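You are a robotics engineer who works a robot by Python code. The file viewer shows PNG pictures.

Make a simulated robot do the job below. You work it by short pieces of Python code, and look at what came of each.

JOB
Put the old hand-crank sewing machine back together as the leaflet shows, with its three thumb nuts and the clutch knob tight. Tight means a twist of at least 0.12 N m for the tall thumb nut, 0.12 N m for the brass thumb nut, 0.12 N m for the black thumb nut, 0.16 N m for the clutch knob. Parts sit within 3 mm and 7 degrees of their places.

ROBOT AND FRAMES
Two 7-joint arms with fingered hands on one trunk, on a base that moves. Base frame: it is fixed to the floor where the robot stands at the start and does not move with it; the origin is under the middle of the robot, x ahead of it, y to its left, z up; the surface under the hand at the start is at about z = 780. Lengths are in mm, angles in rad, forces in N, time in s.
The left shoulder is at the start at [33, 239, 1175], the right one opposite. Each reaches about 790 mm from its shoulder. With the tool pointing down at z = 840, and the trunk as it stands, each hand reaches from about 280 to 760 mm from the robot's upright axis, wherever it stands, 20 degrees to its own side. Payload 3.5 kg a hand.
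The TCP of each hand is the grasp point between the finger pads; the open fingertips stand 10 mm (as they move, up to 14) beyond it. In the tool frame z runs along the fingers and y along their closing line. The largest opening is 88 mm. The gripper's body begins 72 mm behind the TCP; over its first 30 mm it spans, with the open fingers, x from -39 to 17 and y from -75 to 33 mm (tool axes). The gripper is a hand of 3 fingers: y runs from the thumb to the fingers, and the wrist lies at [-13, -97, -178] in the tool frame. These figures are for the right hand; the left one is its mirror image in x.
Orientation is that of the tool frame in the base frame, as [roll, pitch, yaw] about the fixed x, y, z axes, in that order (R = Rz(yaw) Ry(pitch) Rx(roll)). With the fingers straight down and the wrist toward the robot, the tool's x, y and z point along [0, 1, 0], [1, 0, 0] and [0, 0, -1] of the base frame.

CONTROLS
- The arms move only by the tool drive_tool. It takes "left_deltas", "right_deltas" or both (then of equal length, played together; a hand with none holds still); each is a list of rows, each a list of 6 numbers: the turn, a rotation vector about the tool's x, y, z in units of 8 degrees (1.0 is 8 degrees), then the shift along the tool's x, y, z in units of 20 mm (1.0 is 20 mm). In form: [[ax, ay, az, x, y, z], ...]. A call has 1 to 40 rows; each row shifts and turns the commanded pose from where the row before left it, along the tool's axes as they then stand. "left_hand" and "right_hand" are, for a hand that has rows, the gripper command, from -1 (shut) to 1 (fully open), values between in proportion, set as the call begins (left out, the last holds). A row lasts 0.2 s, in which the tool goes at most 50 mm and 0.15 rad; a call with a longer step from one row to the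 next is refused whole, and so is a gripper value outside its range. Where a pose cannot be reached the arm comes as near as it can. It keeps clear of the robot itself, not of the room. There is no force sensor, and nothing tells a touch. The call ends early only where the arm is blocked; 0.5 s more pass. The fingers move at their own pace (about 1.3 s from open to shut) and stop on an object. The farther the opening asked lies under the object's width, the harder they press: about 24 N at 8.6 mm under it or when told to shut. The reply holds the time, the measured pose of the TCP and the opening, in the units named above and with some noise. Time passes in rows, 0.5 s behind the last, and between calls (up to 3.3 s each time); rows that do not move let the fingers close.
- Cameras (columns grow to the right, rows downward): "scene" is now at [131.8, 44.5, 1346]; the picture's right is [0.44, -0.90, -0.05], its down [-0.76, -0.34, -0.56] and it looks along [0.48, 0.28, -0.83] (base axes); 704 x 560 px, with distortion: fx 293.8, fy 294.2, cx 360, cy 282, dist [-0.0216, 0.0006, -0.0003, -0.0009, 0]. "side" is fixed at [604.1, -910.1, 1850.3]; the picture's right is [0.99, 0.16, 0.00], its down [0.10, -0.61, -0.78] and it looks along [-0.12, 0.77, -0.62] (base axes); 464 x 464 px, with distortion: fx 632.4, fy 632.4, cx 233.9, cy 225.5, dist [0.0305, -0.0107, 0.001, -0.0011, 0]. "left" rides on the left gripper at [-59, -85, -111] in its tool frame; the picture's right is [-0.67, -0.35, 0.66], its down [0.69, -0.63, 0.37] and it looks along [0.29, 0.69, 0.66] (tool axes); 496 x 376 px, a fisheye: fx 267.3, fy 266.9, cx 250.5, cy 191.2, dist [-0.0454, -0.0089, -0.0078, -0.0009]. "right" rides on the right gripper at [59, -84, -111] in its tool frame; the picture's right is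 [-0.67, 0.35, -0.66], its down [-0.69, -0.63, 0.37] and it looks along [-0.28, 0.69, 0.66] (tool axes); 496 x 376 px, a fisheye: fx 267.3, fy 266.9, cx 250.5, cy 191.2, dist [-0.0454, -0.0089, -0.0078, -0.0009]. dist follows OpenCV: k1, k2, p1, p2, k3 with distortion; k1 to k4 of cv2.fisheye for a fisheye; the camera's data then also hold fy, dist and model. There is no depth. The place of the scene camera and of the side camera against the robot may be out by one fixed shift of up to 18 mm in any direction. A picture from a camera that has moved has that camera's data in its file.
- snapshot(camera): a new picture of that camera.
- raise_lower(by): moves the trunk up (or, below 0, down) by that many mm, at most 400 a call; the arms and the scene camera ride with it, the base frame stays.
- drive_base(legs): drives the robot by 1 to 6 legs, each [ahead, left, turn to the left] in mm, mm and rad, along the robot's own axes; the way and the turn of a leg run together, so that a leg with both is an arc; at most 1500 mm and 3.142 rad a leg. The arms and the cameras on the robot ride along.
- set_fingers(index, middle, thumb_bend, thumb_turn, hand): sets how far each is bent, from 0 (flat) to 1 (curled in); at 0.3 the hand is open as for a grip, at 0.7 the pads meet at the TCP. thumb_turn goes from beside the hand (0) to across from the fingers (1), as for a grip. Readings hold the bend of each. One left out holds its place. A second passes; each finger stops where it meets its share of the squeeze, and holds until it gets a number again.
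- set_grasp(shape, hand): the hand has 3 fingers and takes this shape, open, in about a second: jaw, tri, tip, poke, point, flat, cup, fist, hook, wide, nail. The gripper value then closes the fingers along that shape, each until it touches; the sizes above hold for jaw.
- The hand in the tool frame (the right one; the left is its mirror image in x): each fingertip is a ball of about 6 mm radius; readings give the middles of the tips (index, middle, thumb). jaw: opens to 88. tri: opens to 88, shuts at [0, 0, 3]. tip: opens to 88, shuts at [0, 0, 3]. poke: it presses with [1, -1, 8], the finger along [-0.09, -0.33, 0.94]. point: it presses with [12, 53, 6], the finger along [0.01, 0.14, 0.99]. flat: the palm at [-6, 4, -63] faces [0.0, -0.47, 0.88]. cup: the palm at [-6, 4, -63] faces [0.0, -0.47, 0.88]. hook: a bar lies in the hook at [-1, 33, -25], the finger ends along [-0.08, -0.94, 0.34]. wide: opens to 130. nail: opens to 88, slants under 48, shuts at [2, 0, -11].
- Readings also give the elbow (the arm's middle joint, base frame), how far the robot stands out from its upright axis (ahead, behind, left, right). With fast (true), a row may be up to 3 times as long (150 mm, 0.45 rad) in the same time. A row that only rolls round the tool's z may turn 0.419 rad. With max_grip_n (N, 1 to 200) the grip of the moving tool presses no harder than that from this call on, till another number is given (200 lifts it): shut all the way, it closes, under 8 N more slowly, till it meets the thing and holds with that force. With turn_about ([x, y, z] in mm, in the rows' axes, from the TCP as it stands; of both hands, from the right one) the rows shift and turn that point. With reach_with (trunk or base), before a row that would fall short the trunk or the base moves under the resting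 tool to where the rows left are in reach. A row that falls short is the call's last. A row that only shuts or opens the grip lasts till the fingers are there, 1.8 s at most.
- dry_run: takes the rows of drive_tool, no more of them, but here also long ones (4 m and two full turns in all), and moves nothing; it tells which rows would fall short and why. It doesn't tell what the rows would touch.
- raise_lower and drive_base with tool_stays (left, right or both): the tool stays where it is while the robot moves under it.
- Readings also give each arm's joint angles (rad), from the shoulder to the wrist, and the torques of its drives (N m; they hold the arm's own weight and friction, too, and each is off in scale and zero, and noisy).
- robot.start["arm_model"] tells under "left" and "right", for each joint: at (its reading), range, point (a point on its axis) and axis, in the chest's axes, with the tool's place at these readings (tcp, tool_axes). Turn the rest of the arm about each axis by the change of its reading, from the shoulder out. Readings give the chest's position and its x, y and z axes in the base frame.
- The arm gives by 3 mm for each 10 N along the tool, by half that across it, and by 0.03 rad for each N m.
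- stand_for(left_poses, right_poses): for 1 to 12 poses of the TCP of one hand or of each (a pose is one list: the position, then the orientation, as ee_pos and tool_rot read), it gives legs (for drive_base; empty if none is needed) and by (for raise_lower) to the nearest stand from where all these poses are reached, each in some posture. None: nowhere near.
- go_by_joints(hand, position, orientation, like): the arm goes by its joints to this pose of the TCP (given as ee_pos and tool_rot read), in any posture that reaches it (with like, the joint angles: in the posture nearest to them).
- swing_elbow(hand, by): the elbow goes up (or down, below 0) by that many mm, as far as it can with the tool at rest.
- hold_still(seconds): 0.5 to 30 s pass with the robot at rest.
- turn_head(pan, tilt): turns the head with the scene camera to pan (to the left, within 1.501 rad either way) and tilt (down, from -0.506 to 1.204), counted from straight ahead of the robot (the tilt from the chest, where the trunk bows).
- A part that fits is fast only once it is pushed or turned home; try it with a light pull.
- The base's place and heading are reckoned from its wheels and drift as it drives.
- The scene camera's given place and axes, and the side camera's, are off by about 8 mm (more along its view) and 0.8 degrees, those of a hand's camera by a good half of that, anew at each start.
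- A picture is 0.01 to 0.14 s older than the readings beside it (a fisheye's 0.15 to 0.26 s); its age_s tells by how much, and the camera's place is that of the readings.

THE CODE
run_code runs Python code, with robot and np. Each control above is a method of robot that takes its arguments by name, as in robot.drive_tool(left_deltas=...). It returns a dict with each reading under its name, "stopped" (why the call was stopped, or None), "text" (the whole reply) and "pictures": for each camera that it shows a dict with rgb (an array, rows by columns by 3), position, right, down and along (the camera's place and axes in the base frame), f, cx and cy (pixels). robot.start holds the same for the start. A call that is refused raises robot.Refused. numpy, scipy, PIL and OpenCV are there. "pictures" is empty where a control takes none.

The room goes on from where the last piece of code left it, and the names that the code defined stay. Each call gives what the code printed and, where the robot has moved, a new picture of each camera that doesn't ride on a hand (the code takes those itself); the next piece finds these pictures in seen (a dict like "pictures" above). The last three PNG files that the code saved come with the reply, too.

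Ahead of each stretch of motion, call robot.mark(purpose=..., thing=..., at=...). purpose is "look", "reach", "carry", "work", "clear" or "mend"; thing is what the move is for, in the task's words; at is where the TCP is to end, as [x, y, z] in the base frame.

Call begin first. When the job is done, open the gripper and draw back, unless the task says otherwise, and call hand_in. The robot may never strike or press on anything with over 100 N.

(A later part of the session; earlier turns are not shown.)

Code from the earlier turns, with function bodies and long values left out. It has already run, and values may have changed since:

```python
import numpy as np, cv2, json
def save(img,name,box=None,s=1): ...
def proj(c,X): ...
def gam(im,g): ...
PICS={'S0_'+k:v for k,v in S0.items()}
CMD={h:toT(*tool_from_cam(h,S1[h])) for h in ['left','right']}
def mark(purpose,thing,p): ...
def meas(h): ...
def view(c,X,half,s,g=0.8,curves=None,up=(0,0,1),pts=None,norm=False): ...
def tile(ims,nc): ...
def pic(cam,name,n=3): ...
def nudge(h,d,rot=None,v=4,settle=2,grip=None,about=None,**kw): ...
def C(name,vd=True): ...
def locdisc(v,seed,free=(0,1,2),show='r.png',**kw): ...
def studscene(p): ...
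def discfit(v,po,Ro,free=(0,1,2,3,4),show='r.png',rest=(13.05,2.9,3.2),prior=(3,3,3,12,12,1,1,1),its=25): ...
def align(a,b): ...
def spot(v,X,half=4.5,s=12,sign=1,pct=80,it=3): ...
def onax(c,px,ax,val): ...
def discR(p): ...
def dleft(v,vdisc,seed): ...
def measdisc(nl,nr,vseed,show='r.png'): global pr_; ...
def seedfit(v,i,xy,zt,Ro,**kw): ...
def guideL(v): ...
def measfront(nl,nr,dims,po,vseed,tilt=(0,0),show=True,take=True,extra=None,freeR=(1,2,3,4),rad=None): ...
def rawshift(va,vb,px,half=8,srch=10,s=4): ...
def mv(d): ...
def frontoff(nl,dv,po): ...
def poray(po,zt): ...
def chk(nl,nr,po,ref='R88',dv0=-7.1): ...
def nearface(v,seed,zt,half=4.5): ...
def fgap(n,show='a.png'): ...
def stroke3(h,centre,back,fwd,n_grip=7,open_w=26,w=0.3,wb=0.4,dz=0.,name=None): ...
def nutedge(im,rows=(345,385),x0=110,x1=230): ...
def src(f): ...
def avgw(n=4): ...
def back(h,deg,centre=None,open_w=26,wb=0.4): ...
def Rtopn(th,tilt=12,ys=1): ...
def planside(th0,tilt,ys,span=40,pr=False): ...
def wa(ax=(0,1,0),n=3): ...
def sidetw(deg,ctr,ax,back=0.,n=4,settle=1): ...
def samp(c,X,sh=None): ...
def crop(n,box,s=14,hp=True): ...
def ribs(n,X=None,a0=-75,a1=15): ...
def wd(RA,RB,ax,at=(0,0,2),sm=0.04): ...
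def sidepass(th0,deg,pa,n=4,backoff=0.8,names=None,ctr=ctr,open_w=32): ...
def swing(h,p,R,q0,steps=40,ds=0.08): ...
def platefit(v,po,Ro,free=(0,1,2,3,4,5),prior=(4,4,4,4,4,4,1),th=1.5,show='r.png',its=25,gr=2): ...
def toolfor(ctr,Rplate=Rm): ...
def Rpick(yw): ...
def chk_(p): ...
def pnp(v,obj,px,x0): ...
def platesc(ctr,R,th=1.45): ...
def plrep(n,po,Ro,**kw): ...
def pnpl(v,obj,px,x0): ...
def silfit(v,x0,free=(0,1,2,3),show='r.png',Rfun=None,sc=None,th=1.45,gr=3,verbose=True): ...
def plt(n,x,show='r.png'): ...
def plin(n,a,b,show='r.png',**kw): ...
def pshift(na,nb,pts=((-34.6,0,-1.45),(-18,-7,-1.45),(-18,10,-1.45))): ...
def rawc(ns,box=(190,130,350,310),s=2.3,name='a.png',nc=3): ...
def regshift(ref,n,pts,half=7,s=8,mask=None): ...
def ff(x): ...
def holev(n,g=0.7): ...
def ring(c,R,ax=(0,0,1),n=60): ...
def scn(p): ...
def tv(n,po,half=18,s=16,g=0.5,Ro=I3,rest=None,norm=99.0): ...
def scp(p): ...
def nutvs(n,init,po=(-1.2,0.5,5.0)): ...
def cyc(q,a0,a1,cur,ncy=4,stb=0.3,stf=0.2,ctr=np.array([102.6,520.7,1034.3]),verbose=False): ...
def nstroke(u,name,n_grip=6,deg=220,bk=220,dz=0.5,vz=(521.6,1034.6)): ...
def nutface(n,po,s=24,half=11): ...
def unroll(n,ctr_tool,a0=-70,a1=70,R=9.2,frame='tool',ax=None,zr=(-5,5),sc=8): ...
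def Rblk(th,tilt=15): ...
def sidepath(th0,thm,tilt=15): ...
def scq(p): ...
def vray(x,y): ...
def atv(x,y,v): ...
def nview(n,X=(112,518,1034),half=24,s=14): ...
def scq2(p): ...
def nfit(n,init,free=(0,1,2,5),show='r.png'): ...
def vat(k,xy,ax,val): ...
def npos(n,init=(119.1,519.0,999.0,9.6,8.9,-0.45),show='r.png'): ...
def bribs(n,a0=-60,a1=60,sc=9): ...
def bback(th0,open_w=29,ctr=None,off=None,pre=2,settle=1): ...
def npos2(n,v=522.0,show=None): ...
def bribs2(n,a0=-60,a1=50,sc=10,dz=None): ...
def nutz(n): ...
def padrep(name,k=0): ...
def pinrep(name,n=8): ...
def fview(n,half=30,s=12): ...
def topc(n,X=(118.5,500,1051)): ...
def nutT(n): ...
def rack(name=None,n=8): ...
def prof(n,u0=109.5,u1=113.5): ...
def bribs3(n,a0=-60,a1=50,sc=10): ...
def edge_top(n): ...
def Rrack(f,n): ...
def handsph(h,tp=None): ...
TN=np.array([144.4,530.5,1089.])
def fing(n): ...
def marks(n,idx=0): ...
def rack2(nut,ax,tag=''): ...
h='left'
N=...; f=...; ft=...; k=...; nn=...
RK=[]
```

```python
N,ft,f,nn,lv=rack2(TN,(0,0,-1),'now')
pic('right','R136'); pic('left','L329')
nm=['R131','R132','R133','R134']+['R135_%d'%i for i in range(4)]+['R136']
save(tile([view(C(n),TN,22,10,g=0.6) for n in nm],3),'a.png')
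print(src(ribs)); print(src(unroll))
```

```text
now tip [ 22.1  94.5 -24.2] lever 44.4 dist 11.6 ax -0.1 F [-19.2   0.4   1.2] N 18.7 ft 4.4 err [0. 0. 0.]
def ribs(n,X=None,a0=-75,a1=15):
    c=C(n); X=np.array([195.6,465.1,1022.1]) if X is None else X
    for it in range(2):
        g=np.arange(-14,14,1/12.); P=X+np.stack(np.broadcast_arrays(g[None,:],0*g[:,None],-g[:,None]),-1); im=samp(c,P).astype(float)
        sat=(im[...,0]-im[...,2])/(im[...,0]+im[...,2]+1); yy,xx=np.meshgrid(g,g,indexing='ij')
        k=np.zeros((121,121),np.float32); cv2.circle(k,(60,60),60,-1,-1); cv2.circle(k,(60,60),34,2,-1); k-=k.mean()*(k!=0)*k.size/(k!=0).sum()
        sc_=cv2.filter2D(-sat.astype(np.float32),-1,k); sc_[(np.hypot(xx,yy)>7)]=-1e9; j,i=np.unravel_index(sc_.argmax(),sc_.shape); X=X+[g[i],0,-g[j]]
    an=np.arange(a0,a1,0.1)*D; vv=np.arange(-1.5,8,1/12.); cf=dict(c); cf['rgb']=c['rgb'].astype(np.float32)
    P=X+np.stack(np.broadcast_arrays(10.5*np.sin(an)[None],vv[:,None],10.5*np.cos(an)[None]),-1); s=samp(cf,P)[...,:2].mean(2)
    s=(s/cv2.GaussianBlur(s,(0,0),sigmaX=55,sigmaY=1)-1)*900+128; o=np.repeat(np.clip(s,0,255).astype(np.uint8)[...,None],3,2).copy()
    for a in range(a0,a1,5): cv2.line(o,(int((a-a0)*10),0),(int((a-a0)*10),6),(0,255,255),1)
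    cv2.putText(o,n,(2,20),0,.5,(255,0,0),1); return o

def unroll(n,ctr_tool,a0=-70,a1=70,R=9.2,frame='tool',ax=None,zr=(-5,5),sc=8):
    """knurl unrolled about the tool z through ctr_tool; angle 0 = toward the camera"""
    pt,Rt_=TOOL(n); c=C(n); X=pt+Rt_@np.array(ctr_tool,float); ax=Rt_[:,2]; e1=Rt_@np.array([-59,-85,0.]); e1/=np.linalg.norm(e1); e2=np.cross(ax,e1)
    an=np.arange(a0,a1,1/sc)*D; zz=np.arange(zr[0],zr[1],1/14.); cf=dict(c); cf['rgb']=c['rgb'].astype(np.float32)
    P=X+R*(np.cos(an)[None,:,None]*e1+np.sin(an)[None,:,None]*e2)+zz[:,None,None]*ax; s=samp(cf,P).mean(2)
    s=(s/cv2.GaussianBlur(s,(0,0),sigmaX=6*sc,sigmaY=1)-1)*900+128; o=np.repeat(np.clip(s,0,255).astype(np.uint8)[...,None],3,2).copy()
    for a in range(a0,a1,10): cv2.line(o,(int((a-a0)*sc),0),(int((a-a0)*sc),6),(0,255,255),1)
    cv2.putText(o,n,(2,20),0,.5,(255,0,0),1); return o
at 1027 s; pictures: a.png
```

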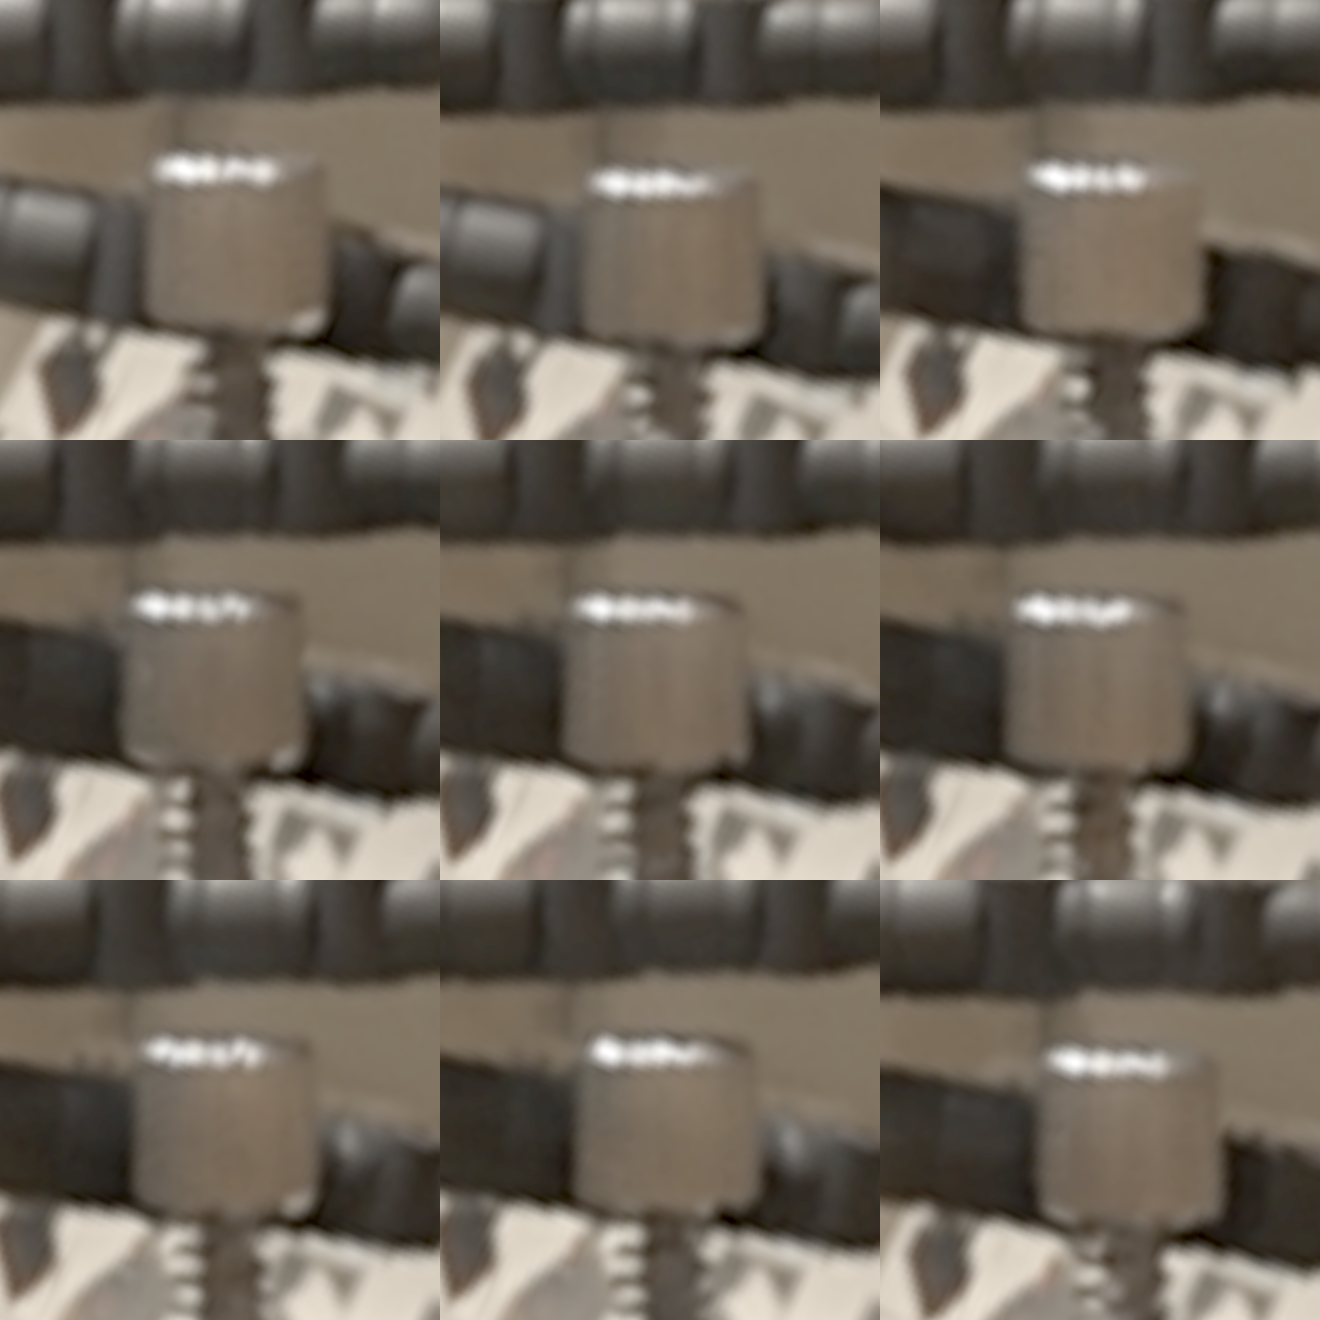

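```python
nm=['R130','R131','R132','R133','R134']+['R135_%d'%i for i in range(4)]+['R136']
x,y=np.ravel(proj(C('R131'),TN))[:2]; x=int(x); y=int(y); print(x,y)
ref=PICS['R131']['rgb'].astype(np.float32).mean(2)
ims=[]
for n in nm:
    im=PICS[n]['rgb']; g=im.astype(np.float32).mean(2)
    ims.append(cv2.resize(gam(im[y-22:y+22,x-22:x+22],0.6),None,fx=8,fy=8,interpolation=cv2.INTER_NEAREST))
    print(n,np.round(PICS[n]['st']['right_joint angles'],3),np.round(PICS[n]['st']['chest position'],1))
save(tile(ims,5),'a.png'); save(PICS['R136']['rgb'],'b.png',s=2)
```

```text
263 72
R130 [ 1.883  1.293 -1.916  1.782 -0.431  0.361  1.623] [  60.5  -84.3 1177.3]
R131 [ 1.876  1.295 -1.916  1.785 -0.428  0.356  1.62 ] [  61.9  -81.2 1180.2]
R132 [ 1.873  1.292 -1.915  1.78  -0.426  0.358  1.616] [  57.7  -81.6 1180. ]
R133 [ 1.869  1.297 -1.911  1.782 -0.426  0.361  1.613] [  57.1  -77.4 1179.3]
R134 [ 1.861  1.299 -1.904  1.777 -0.424  0.368  1.604] [  54.5  -74.7 1179.9]
R135_0 [ 1.859  1.299 -1.902  1.775 -0.424  0.37   1.602] [  53.3  -74.2 1180.2]
R135_1 [ 1.857  1.297 -1.901  1.772 -0.424  0.372  1.6  ] [  51.2  -74.2 1180. ]
R135_2 [ 1.855  1.297 -1.899  1.77  -0.424  0.374  1.599] [  51.   -73.8 1180. ]
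R135_3 [ 1.854  1.299 -1.899  1.77  -0.424  0.374  1.597] [  50.7  -73.8 1180. ]
R136 [ 1.866  1.293 -1.908  1.777 -0.424  0.365  1.611] [  56.9  -81.5 1179.1]
at 1027 s; pictures: a.png, b.png
```

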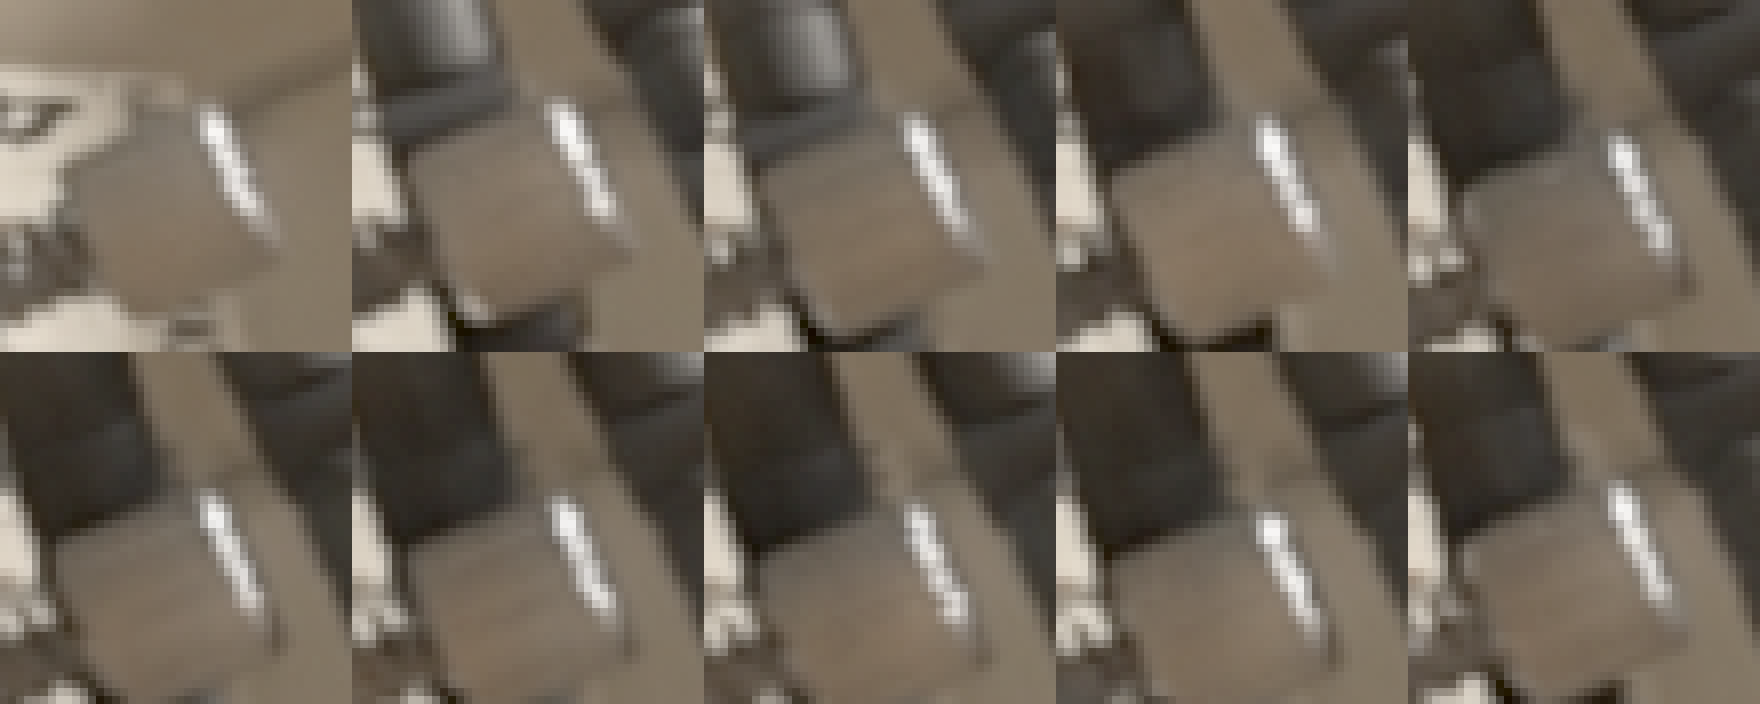

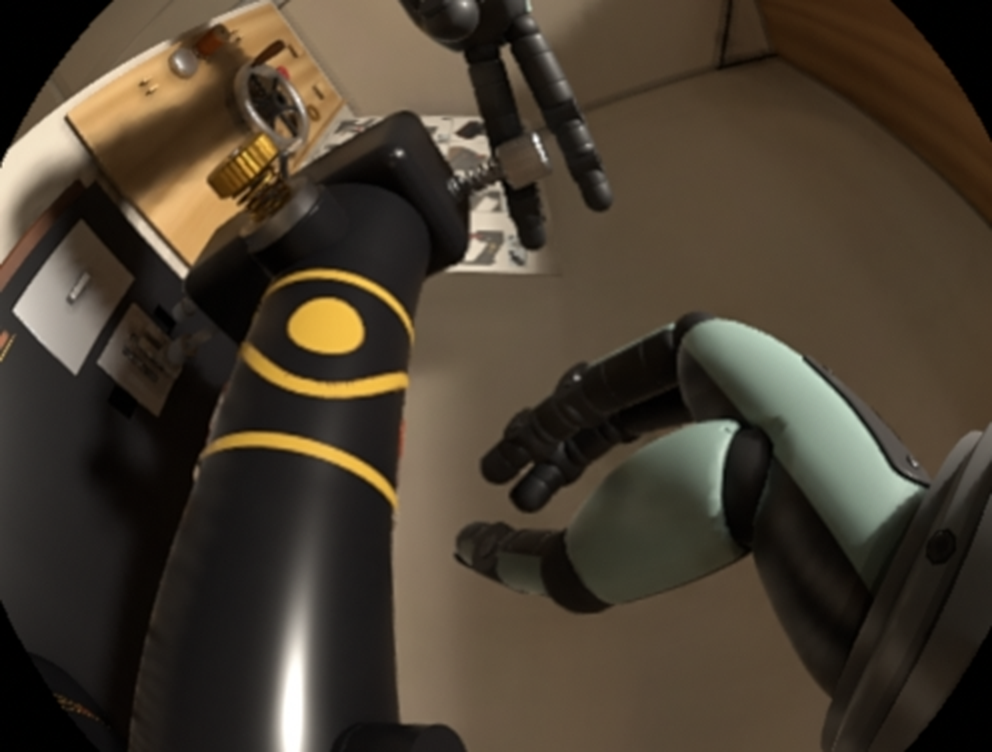

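```python
for k in range(5):
    dn=np.clip((19-N)*0.4,-2,2)
    nudge(h,nn*dn+f*2.5,v=7,settle=0,quiet=True)
    N,ft,f,nn,lv=rack2(TN,(0,0,-1),'dn %.1f'%dn); RK.append((N,ft,lv))
    pic('right','R137_%d'%k)
    if lv<38.5 or ft>15: break
save(tile([view(C('R137_%d'%i),TN,22,10,g=0.6) for i in range(k+1)],3),'a.png')
```

```text
dn 0.1 tip [ 22.6  92.9 -23.8] lever 44.4 dist 11.3 ax 0.2 F [-24.7  -4.3   1. ] N 22.5 ft 11.0 err [-1.7 -2.7  0.8]
dn -1.4 tip [ 22.8  92.4 -22.7] lever 38.9 dist 11.8 ax -0.0 F [-23.7  -1.3   0.9] N 22.3 ft 8.3 err [-0.8 -0.   0.6]
dn -1.3 tip [ 23.3  91.7 -20.5] lever 37.4 dist 11.8 ax 0.6 F [-22.7  -1.8   1. ] N 20.9 ft 9.1 err [-0.9 -0.9  1.2]
at 1028 s; pictures: scene, side, a.png
```

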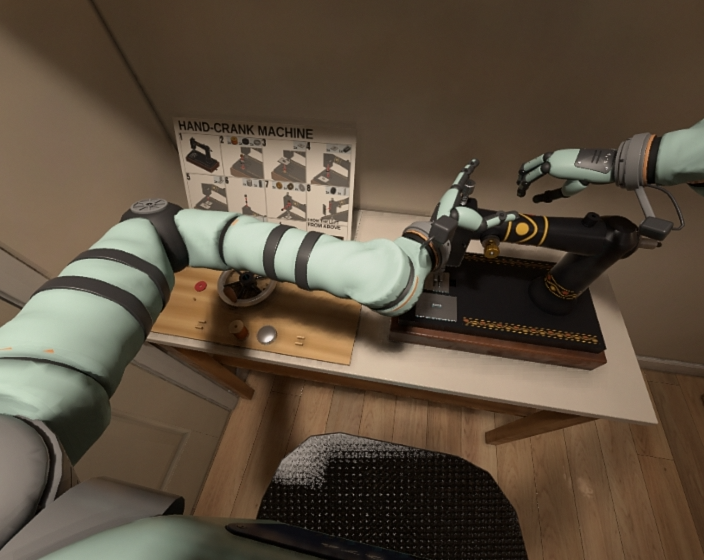

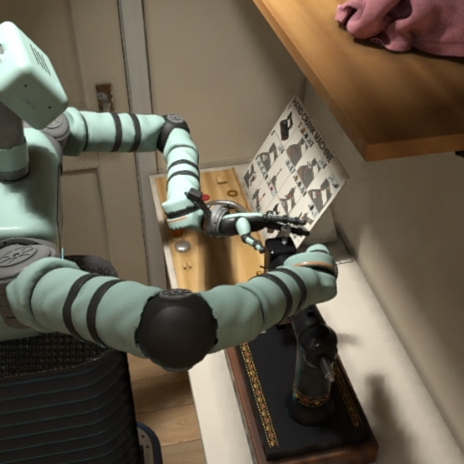

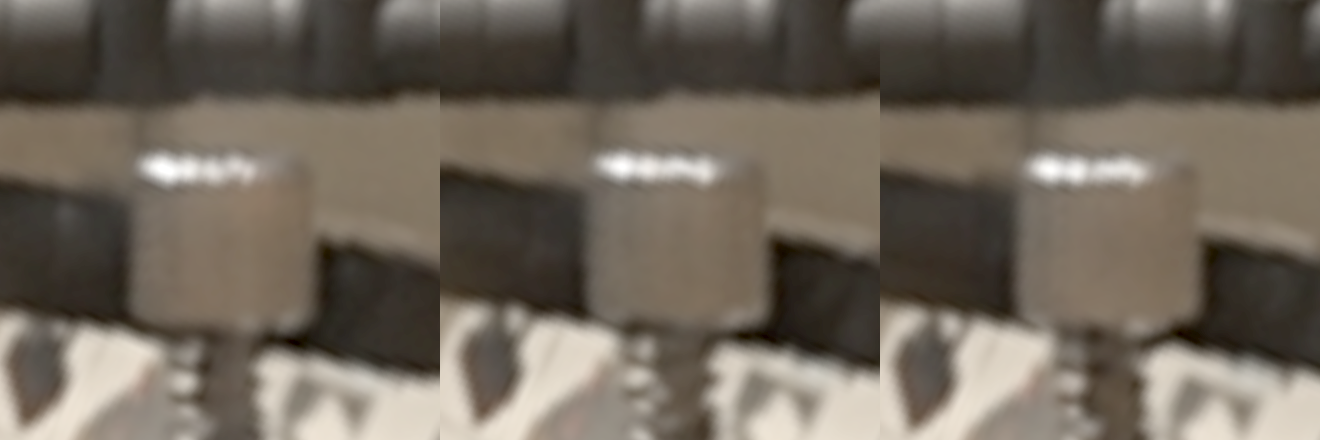

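```python
mark('work','tall thumb nut',CMD[h][0]+f*10+nn*15)
for k in range(10):
    dn=np.clip((38.5-N)*0.55,-2.5,5); fw=2.0 if N>33 else 1.2
    nudge(h,nn*dn+f*fw,v=7,settle=0,quiet=True)
    N,ft,f,nn,lv=rack2(TN,(0,0,-1),'dn %.1f'%dn); RK.append((N,ft,lv))
    pic('right','R138_%d'%k)
    if lv<29 or np.hypot(N,ft)>44.5: break
save(tile([view(C('R138_%d'%i),TN,22,10,g=0.6) for i in range(k+1)],4),'a.png')
```

```text
dn 5.0 tip [ 23.3  91.7 -20.5] lever 38.1 dist 10.8 ax -0.1 F [-26.    0.2   1.5] N 24.7 ft 8.2 err [-5.  -1.1  0.5]
dn 5.0 tip [ 23.   94.1 -24. ] lever 38.0 dist 11.2 ax -0.7 F [-31.7   1.1   1.8] N 30.9 ft 7.3 err [-8.5 -1.3 -0.2]
dn 4.2 tip [ 23.2  94.9 -27.3] lever 37.2 dist 9.8 ax 0.2 F [-38.2  -0.4   1.2] N 37.2 ft 8.6 err [-9.5 -1.2  0.7]
dn 0.7 tip [ 24.2  95.5 -27.6] lever 36.2 dist 10.2 ax 1.0 F [-39.6  -2.1   0.5] N 38.3 ft 10.1 err [-10.3  -1.8   1.2]
dn 0.1 tip [ 22.   95.4 -27.4] lever 32.3 dist 11.1 ax -0.1 F [-41.8  -2.3   0.4] N 40.4 ft 10.8 err [-10.9   0.4   0.3]
dn -1.1 tip [ 23.4  95.3 -27.3] lever 31.4 dist 11.7 ax 0.0 F [-40.9  -3.3   1.2] N 39.3 ft 11.9 err [-11.   -0.9   0.4]
dn -0.4 tip [ 22.6  95.2 -26.2] lever 29.5 dist 10.3 ax -0.3 F [-39.9  -1.4   1.7] N 38.6 ft 10.4 err [-9.5 -1.4 -0.1]
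dn -0.0 tip [ 23.4  93.8 -24.7] lever 26.2 dist 10.0 ax -0.9 F [-41.   -1.5   0.1] N 39.3 ft 11.8 err [-9.6  0.1 -0.6]
at 1032 s; pictures: scene, side, a.png
```

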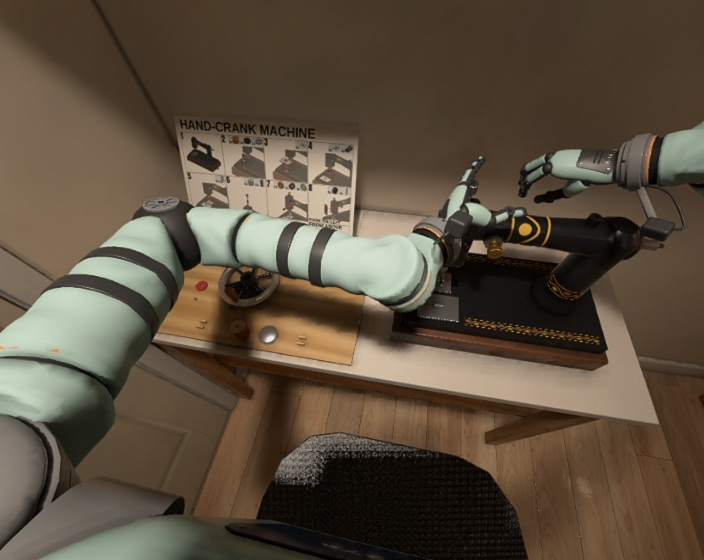

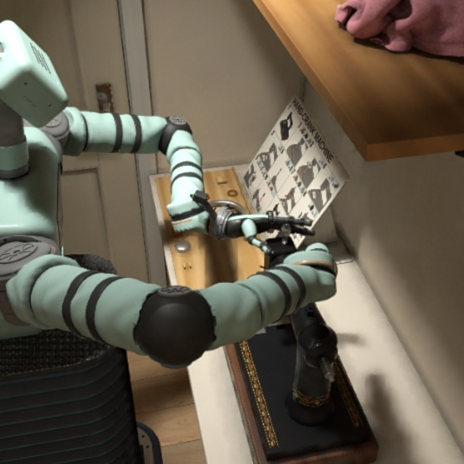

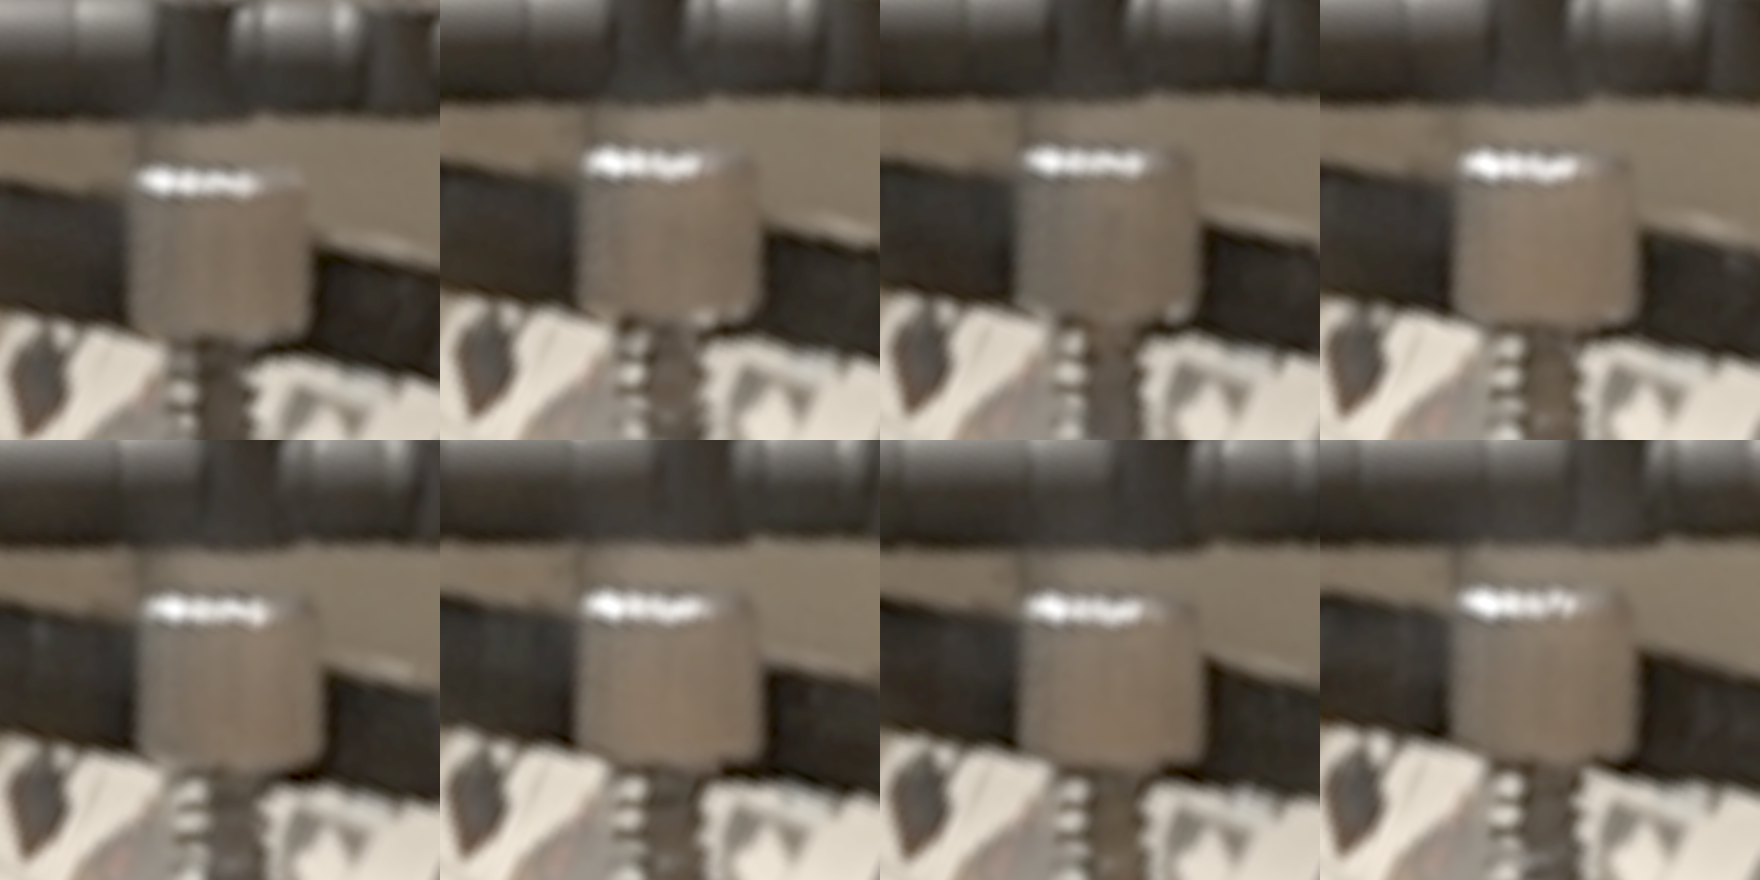

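```python
nm=['R128','R129','R130','R131','R132','R133','R134']+['R135_%d'%i for i in range(4)]+['R136']+['R137_%d'%i for i in range(3)]+['R138_%d'%i for i in range(8)]
nm=[n for n in nm if n in PICS]
c0=C('R132'); s_=10
def nv(n):
    c=dict(c0); c['rgb']=PICS[n]['rgb']; return view(c,TN+[0,0,-18],(35,35),s_,g=1.0).astype(np.float32).mean(2)
refi=nv('R132'); mask=np.zeros(refi.shape,np.uint8); mask[430:690,30:600]=1; mask[300:500,300:400]=0
ims=[]
for n in nm:
    g=nv(n); a=cv2.GaussianBlur(np.minimum(refi,90),(0,0),3); b=cv2.GaussianBlur(np.minimum(g,90),(0,0),3)
    Wm=np.eye(2,3,dtype=np.float32)
    try: cc,Wm=cv2.findTransformECC(a,b,Wm,cv2.MOTION_TRANSLATION,(3,200,1e-6),mask,1)
    except Exception as e: print(n,'fail'); continue
    g2=cv2.warpAffine(g,Wm,g.shape[::-1],flags=cv2.INTER_LINEAR|cv2.WARP_INVERSE_MAP)
    sub=np.clip(g2[70:170,260:440]-150,0,None); yy,xx=np.mgrid[70:170,260:440]
    print(n,round(PICS[n]['st']['clock'],1),'cc %.3f'%cc,'shift',Wm[:,2].round(1),'hl y %.2f x %.2f'%((sub*yy).sum()/sub.sum()/s_,(sub*xx).sum()/sub.sum()/s_),int(sub.sum()))
    if n in('R130','R132','R138_7'): ims.append(np.repeat((g2*(1-0.0*mask)+30*mask).clip(0,255).astype(np.uint8)[...,None],3,2))
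save(tile(ims,3),'a.png')
```

```text
R128 685.9 cc 0.995 shift [-6.6 -4.3] hl y 13.34 x 32.90 68110
R129 742.1 cc 0.994 shift [-9.1 -4.5] hl y 13.47 x 33.38 83541
R130 799.8 cc 0.991 shift [-9.4 -5.5] hl y 13.56 x 33.58 80557
R131 1019.4 cc 0.996 shift [-13.2  -4.3] hl y 13.26 x 33.19 85554
R132 1020.5 cc 1.000 shift [ 0. -0.] hl y 13.29 x 33.14 68841
R133 1022.7 cc 0.994 shift [4.8 5. ] hl y 13.03 x 32.91 77204
R134 1024.3 cc 0.985 shift [16.3 12.3] hl y 12.82 x 32.41 42824
R135_0 1024.8 cc 0.983 shift [21.8 15.4] hl y 12.86 x 33.24 56744
R135_1 1025.3 cc 0.981 shift [26.3 17.1] hl y 12.94 x 33.43 67887
R135_2 1025.7 cc 0.977 shift [33.7 20.2] hl y 12.79 x 33.45 49987
R135_3 1026.1 cc 0.976 shift [37.3 22.1] hl y 12.78 x 33.38 75572
R136 1026.9 cc 0.993 shift [15.3  9.3] hl y 13.12 x 32.94 68772
R137_0 1027.4 cc 0.991 shift [13.   8.6] hl y 12.97 x 32.28 78116
R137_1 1027.9 cc 0.993 shift [16.  10.2] hl y 13.07 x 33.46 78320
R137_2 1028.4 cc 0.993 shift [10.7  7.5] hl y 12.93 x 33.36 79142
R138_0 1028.9 cc 0.993 shift [8.6 7.2] hl y 12.99 x 33.10 62654
R138_1 1029.4 cc 0.992 shift [12. 10.] hl y 12.95 x 33.11 84901
R138_2 1030.0 cc 0.986 shift [15.6 12.3] hl y 12.81 x 33.33 58198
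R138_3 1030.4 cc 0.984 shift [20.3 15. ] hl y 12.81 x 33.18 94999
R138_4 1030.9 cc 0.982 shift [22.9 16.6] hl y 12.78 x 33.45 73255
R138_5 1031.4 cc 0.982 shift [21.2 15.1] hl y 12.79 x 33.21 96497
R138_6 1031.8 cc 0.983 shift [20.2 14.8] hl y 12.83 x 33.06 70897
R138_7 1032.3 cc 0.985 shift [19.7 14.1] hl y 12.77 x 32.43 84205
at 1032 s; pictures: none, as the robot has not moved
```

```python
s_=20
def nv2(n,c0=c0):
    c=dict(c0); c['rgb']=PICS[n]['rgb'].astype(np.float32)
    X=TN.copy(); a=X-c['position']; a/=np.linalg.norm(a); ex=np.cross(a,[0,0,1.]); ex/=np.linalg.norm(ex); ey=np.cross(a,ex)
    g=np.arange(-18,18,1/s_); P=X+g[None,:,None]*ex+g[:,None,None]*ey
    return samp(c,P).astype(np.float32)
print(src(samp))
rows=[];PR={}
for n in nm:
    im=nv2(n); g=im.mean(2)
    # highlight row
    hl=np.clip(g[150:350,200:480]-150,0,None); y0=150+(hl.sum(1)*np.arange(200)).sum()/hl.sum()
    y0=int(y0); band=g[y0+50:y0+230]; pr=band.mean(0); 
    lowb=g[y0+110:y0+200].mean(0); d=np.gradient(cv2.GaussianBlur(lowb[None],(0,0),6)[0])
    xl=100+np.argmax(np.abs(d[100:260])); xr=440+np.argmax(np.abs(d[440:600])); xc=(xl+xr)/2
    PR[n]=(pr,xl,xr)
    hp=pr/cv2.GaussianBlur(pr[None],(0,0),22)[0]-1
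    xs=np.arange(-200,200)+xc; hp=np.interp(xs,np.arange(len(hp)),hp)
    o=np.clip(128+hp*4000,0,255).astype(np.uint8); o=np.repeat(np.repeat(o[None,:,None],36,0),3,2); o=cv2.resize(o,None,fx=3,fy=1)
    cv2.putText(o,'%s %d %d'%(n,xl,xr),(2,22),0,.55,(255,0,0),1); o[-1]=0; rows.append(o)
save(np.vstack(rows),'a.png')
```

```text
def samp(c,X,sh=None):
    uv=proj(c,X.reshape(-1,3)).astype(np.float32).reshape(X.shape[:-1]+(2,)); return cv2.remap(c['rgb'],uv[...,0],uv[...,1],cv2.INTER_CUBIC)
at 1032 s; pictures: a.png
```

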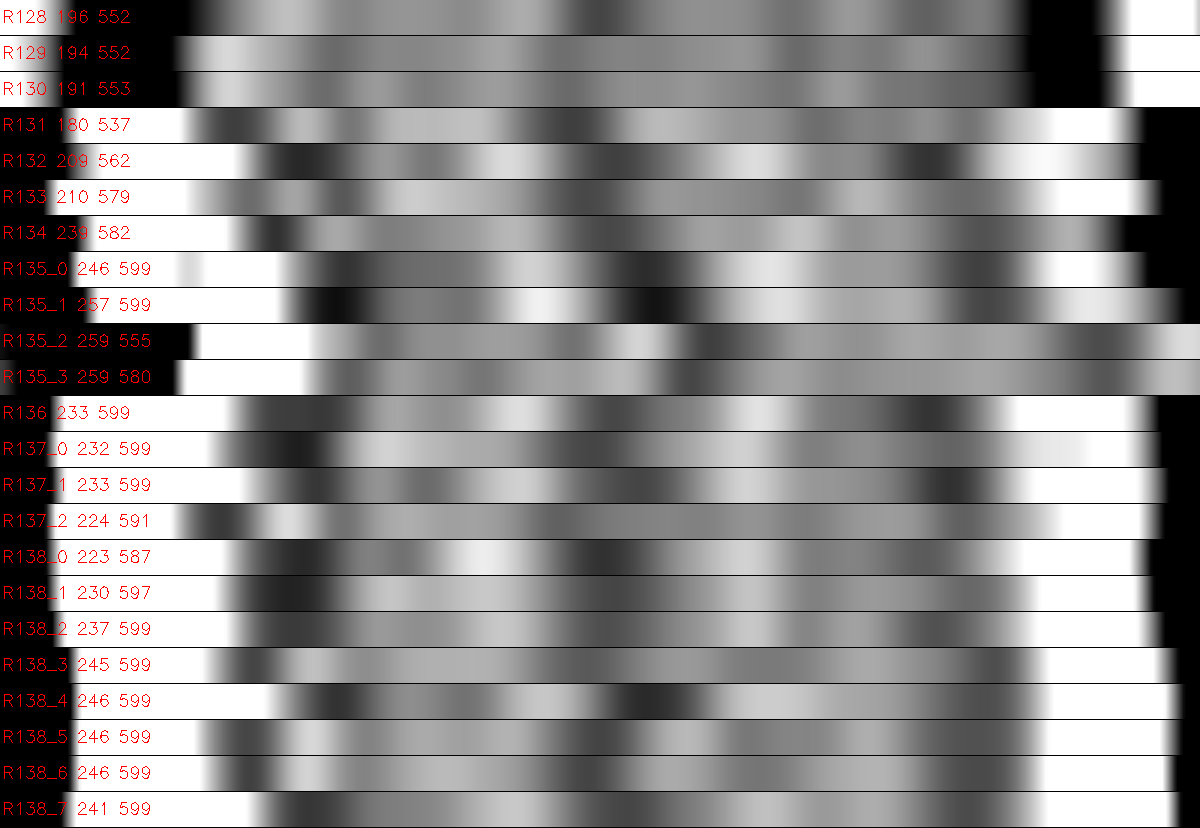

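```python
rows=[]
for n in nm:
    im=nv2(n); g=im.mean(2)
    hl=np.clip(g[150:350,200:520]-150,0,None); y0=int(150+(hl.sum(1)*np.arange(200)).sum()/hl.sum())
    lowb=g[y0+120:y0+220].mean(0); d=np.gradient(cv2.GaussianBlur(lowb[None],(0,0),6)[0])
    xl=120+np.argmax(np.abs(d[120:300])); xr=xl+320+np.argmax(np.abs(d[xl+320:xl+400])); xc=(xl+xr)/2
    crop=cv2.getRectSubPix(g,(440,300),(xc,y0+110)); 
    band=cv2.GaussianBlur(crop,(0,0),sigmaX=1,sigmaY=25); hp=band/cv2.GaussianBlur(band,(0,0),sigmaX=25,sigmaY=1)-1
    o=np.clip(128+hp[120:220]*3000,0,255).astype(np.uint8); o=np.repeat(o[...,None],3,2); o=cv2.resize(o,None,fx=2,fy=0.45)
    cv2.putText(o,'%s %d %d'%(n,xl,xr-xl),(2,22),0,.5,(255,0,0),1); o[-1]=0; rows.append(o)
save(np.vstack(rows),'a.png')
pic('left','L330')
save(tile([view(C(n),TN,20,12,g=0.7) for n in ['L322','L323','L324','L325','L326','L327','L329','L330'] if n in PICS],4),'b.png')
```

```text
at 1032 s; pictures: a.png, b.png
```

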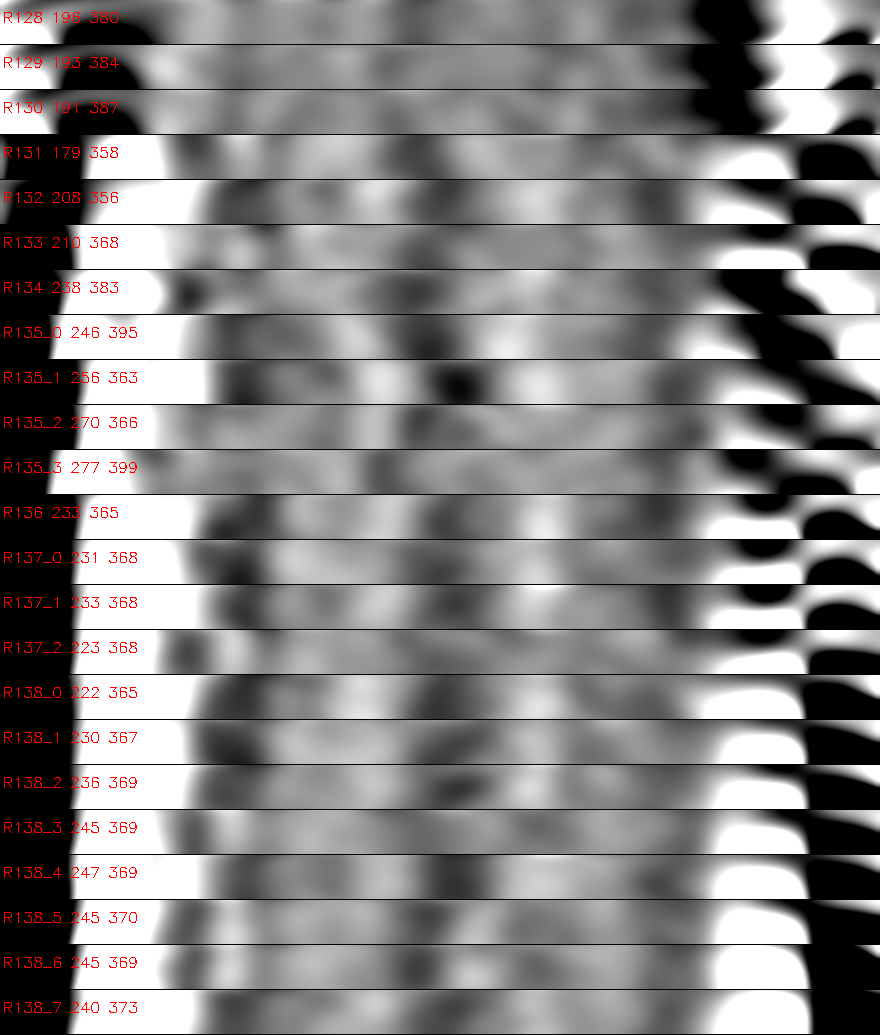

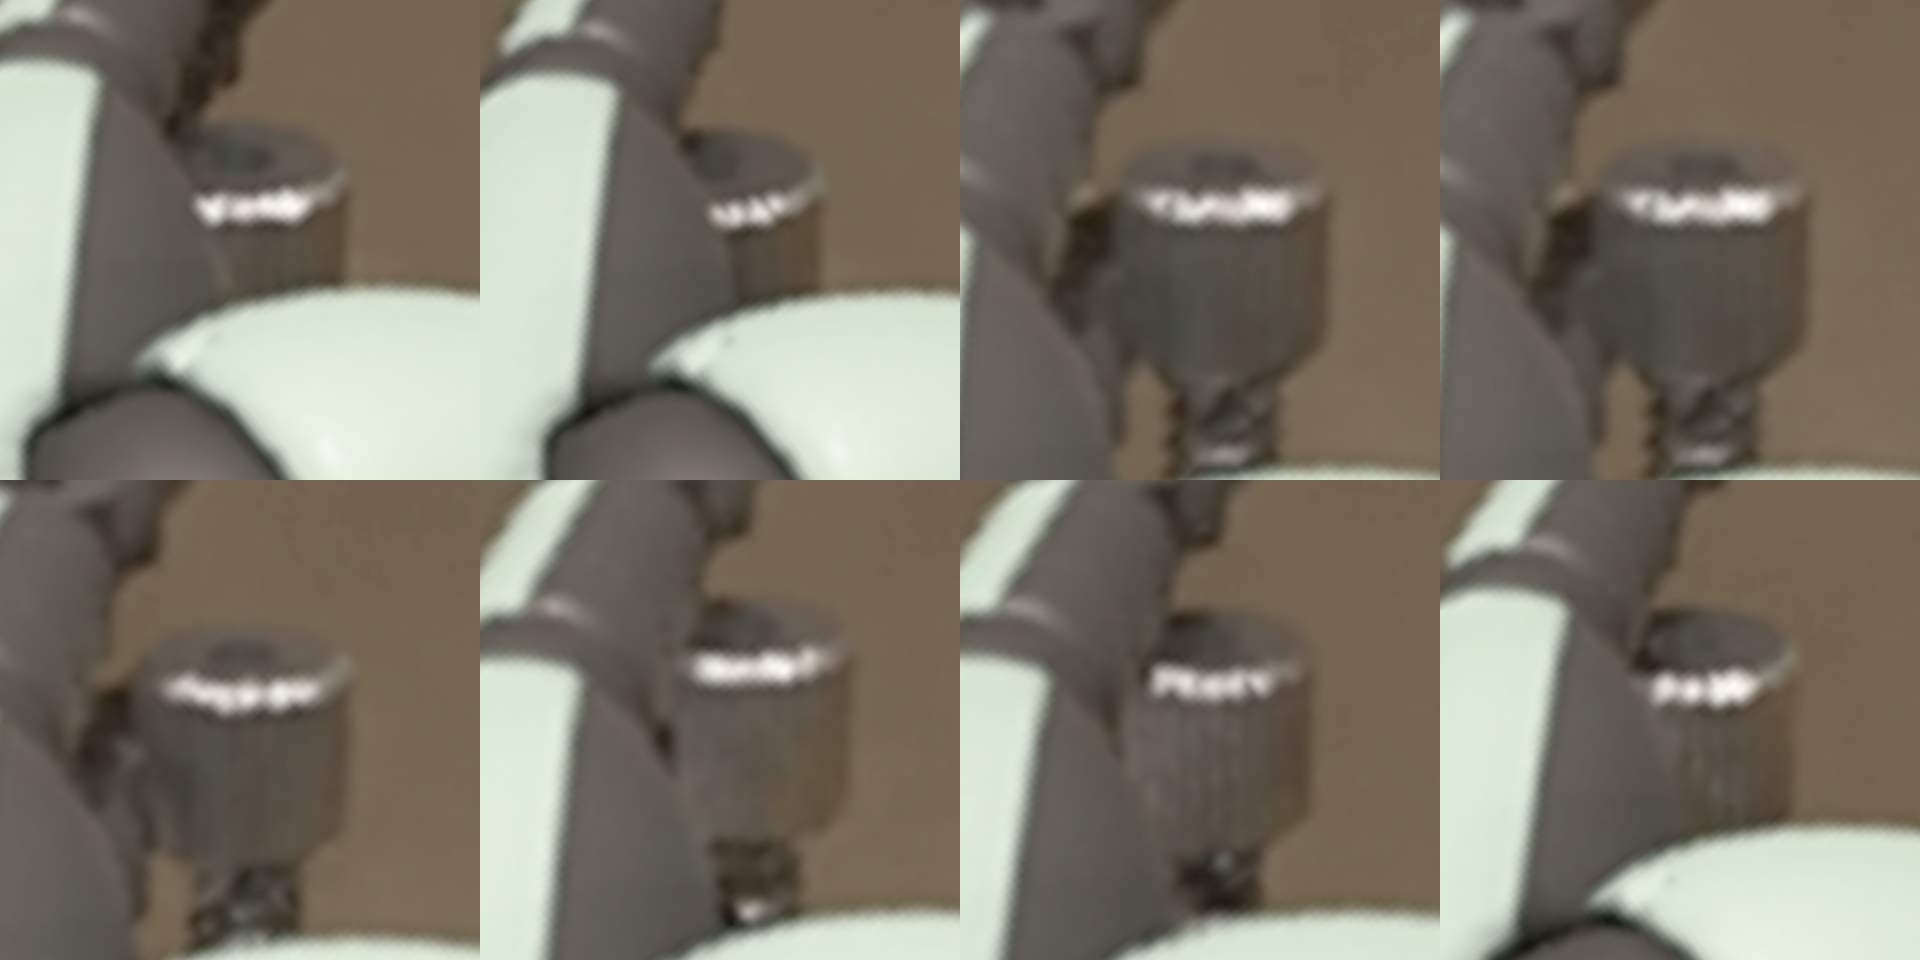

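```python
for k in range(5):
    dn=np.clip((38.5-N)*0.3,-1,1)
    nudge(h,nn*dn+f*0.6,v=7,settle=1,quiet=True)
    N,ft,f,nn,lv=rack2(TN,(0,0,-1),'dn %.1f'%dn); RK.append((N,ft,lv))
    pic('left','L331_%d'%k); pic('right','R139_%d'%k)
def rawv(n,ref,X,half,s,g=0.7):
    c=dict(C(ref)); c['rgb']=PICS[n]['rgb']; return view(c,X,half,s,g=g)
save(tile([rawv(n,'L330',TN+[0,0,3],12,24) for n in ['L330']+['L331_%d'%i for i in range(5)]],3),'a.png')
```

```text
dn -0.2 tip [ 23.4  93.8 -24.7] lever 25.7 dist 10.1 ax -1.1 F [-40.5   0.7   0.4] N 39.3 ft 9.7 err [-9.6 -0.2 -0.6]
dn -0.2 tip [ 22.9  92.5 -23.7] lever 23.7 dist 11.3 ax -0.3 F [-42.1  -0.2   1.4] N 40.4 ft 11.8 err [-10.6   1.7   0.2]
dn -0.6 tip [ 23.1  93.  -22.7] lever 23.4 dist 11.4 ax -0.2 F [-39.8   0.7  -0.2] N 38.4 ft 10.6 err [-10.4   1.3   0.2]
dn 0.0 tip [ 23.1  93.  -22.7] lever 22.7 dist 11.5 ax -1.0 F [-42.    0.   -0.2] N 40.2 ft 12.0 err [-10.6   1.4  -0.4]
dn -0.5 tip [ 23.1  92.2 -21.4] lever 23.4 dist 11.5 ax -0.2 F [-41.    2.1  -0.3] N 39.7 ft 10.6 err [-10.9   0.2   0.5]
at 1035 s; pictures: scene, side, a.png
```

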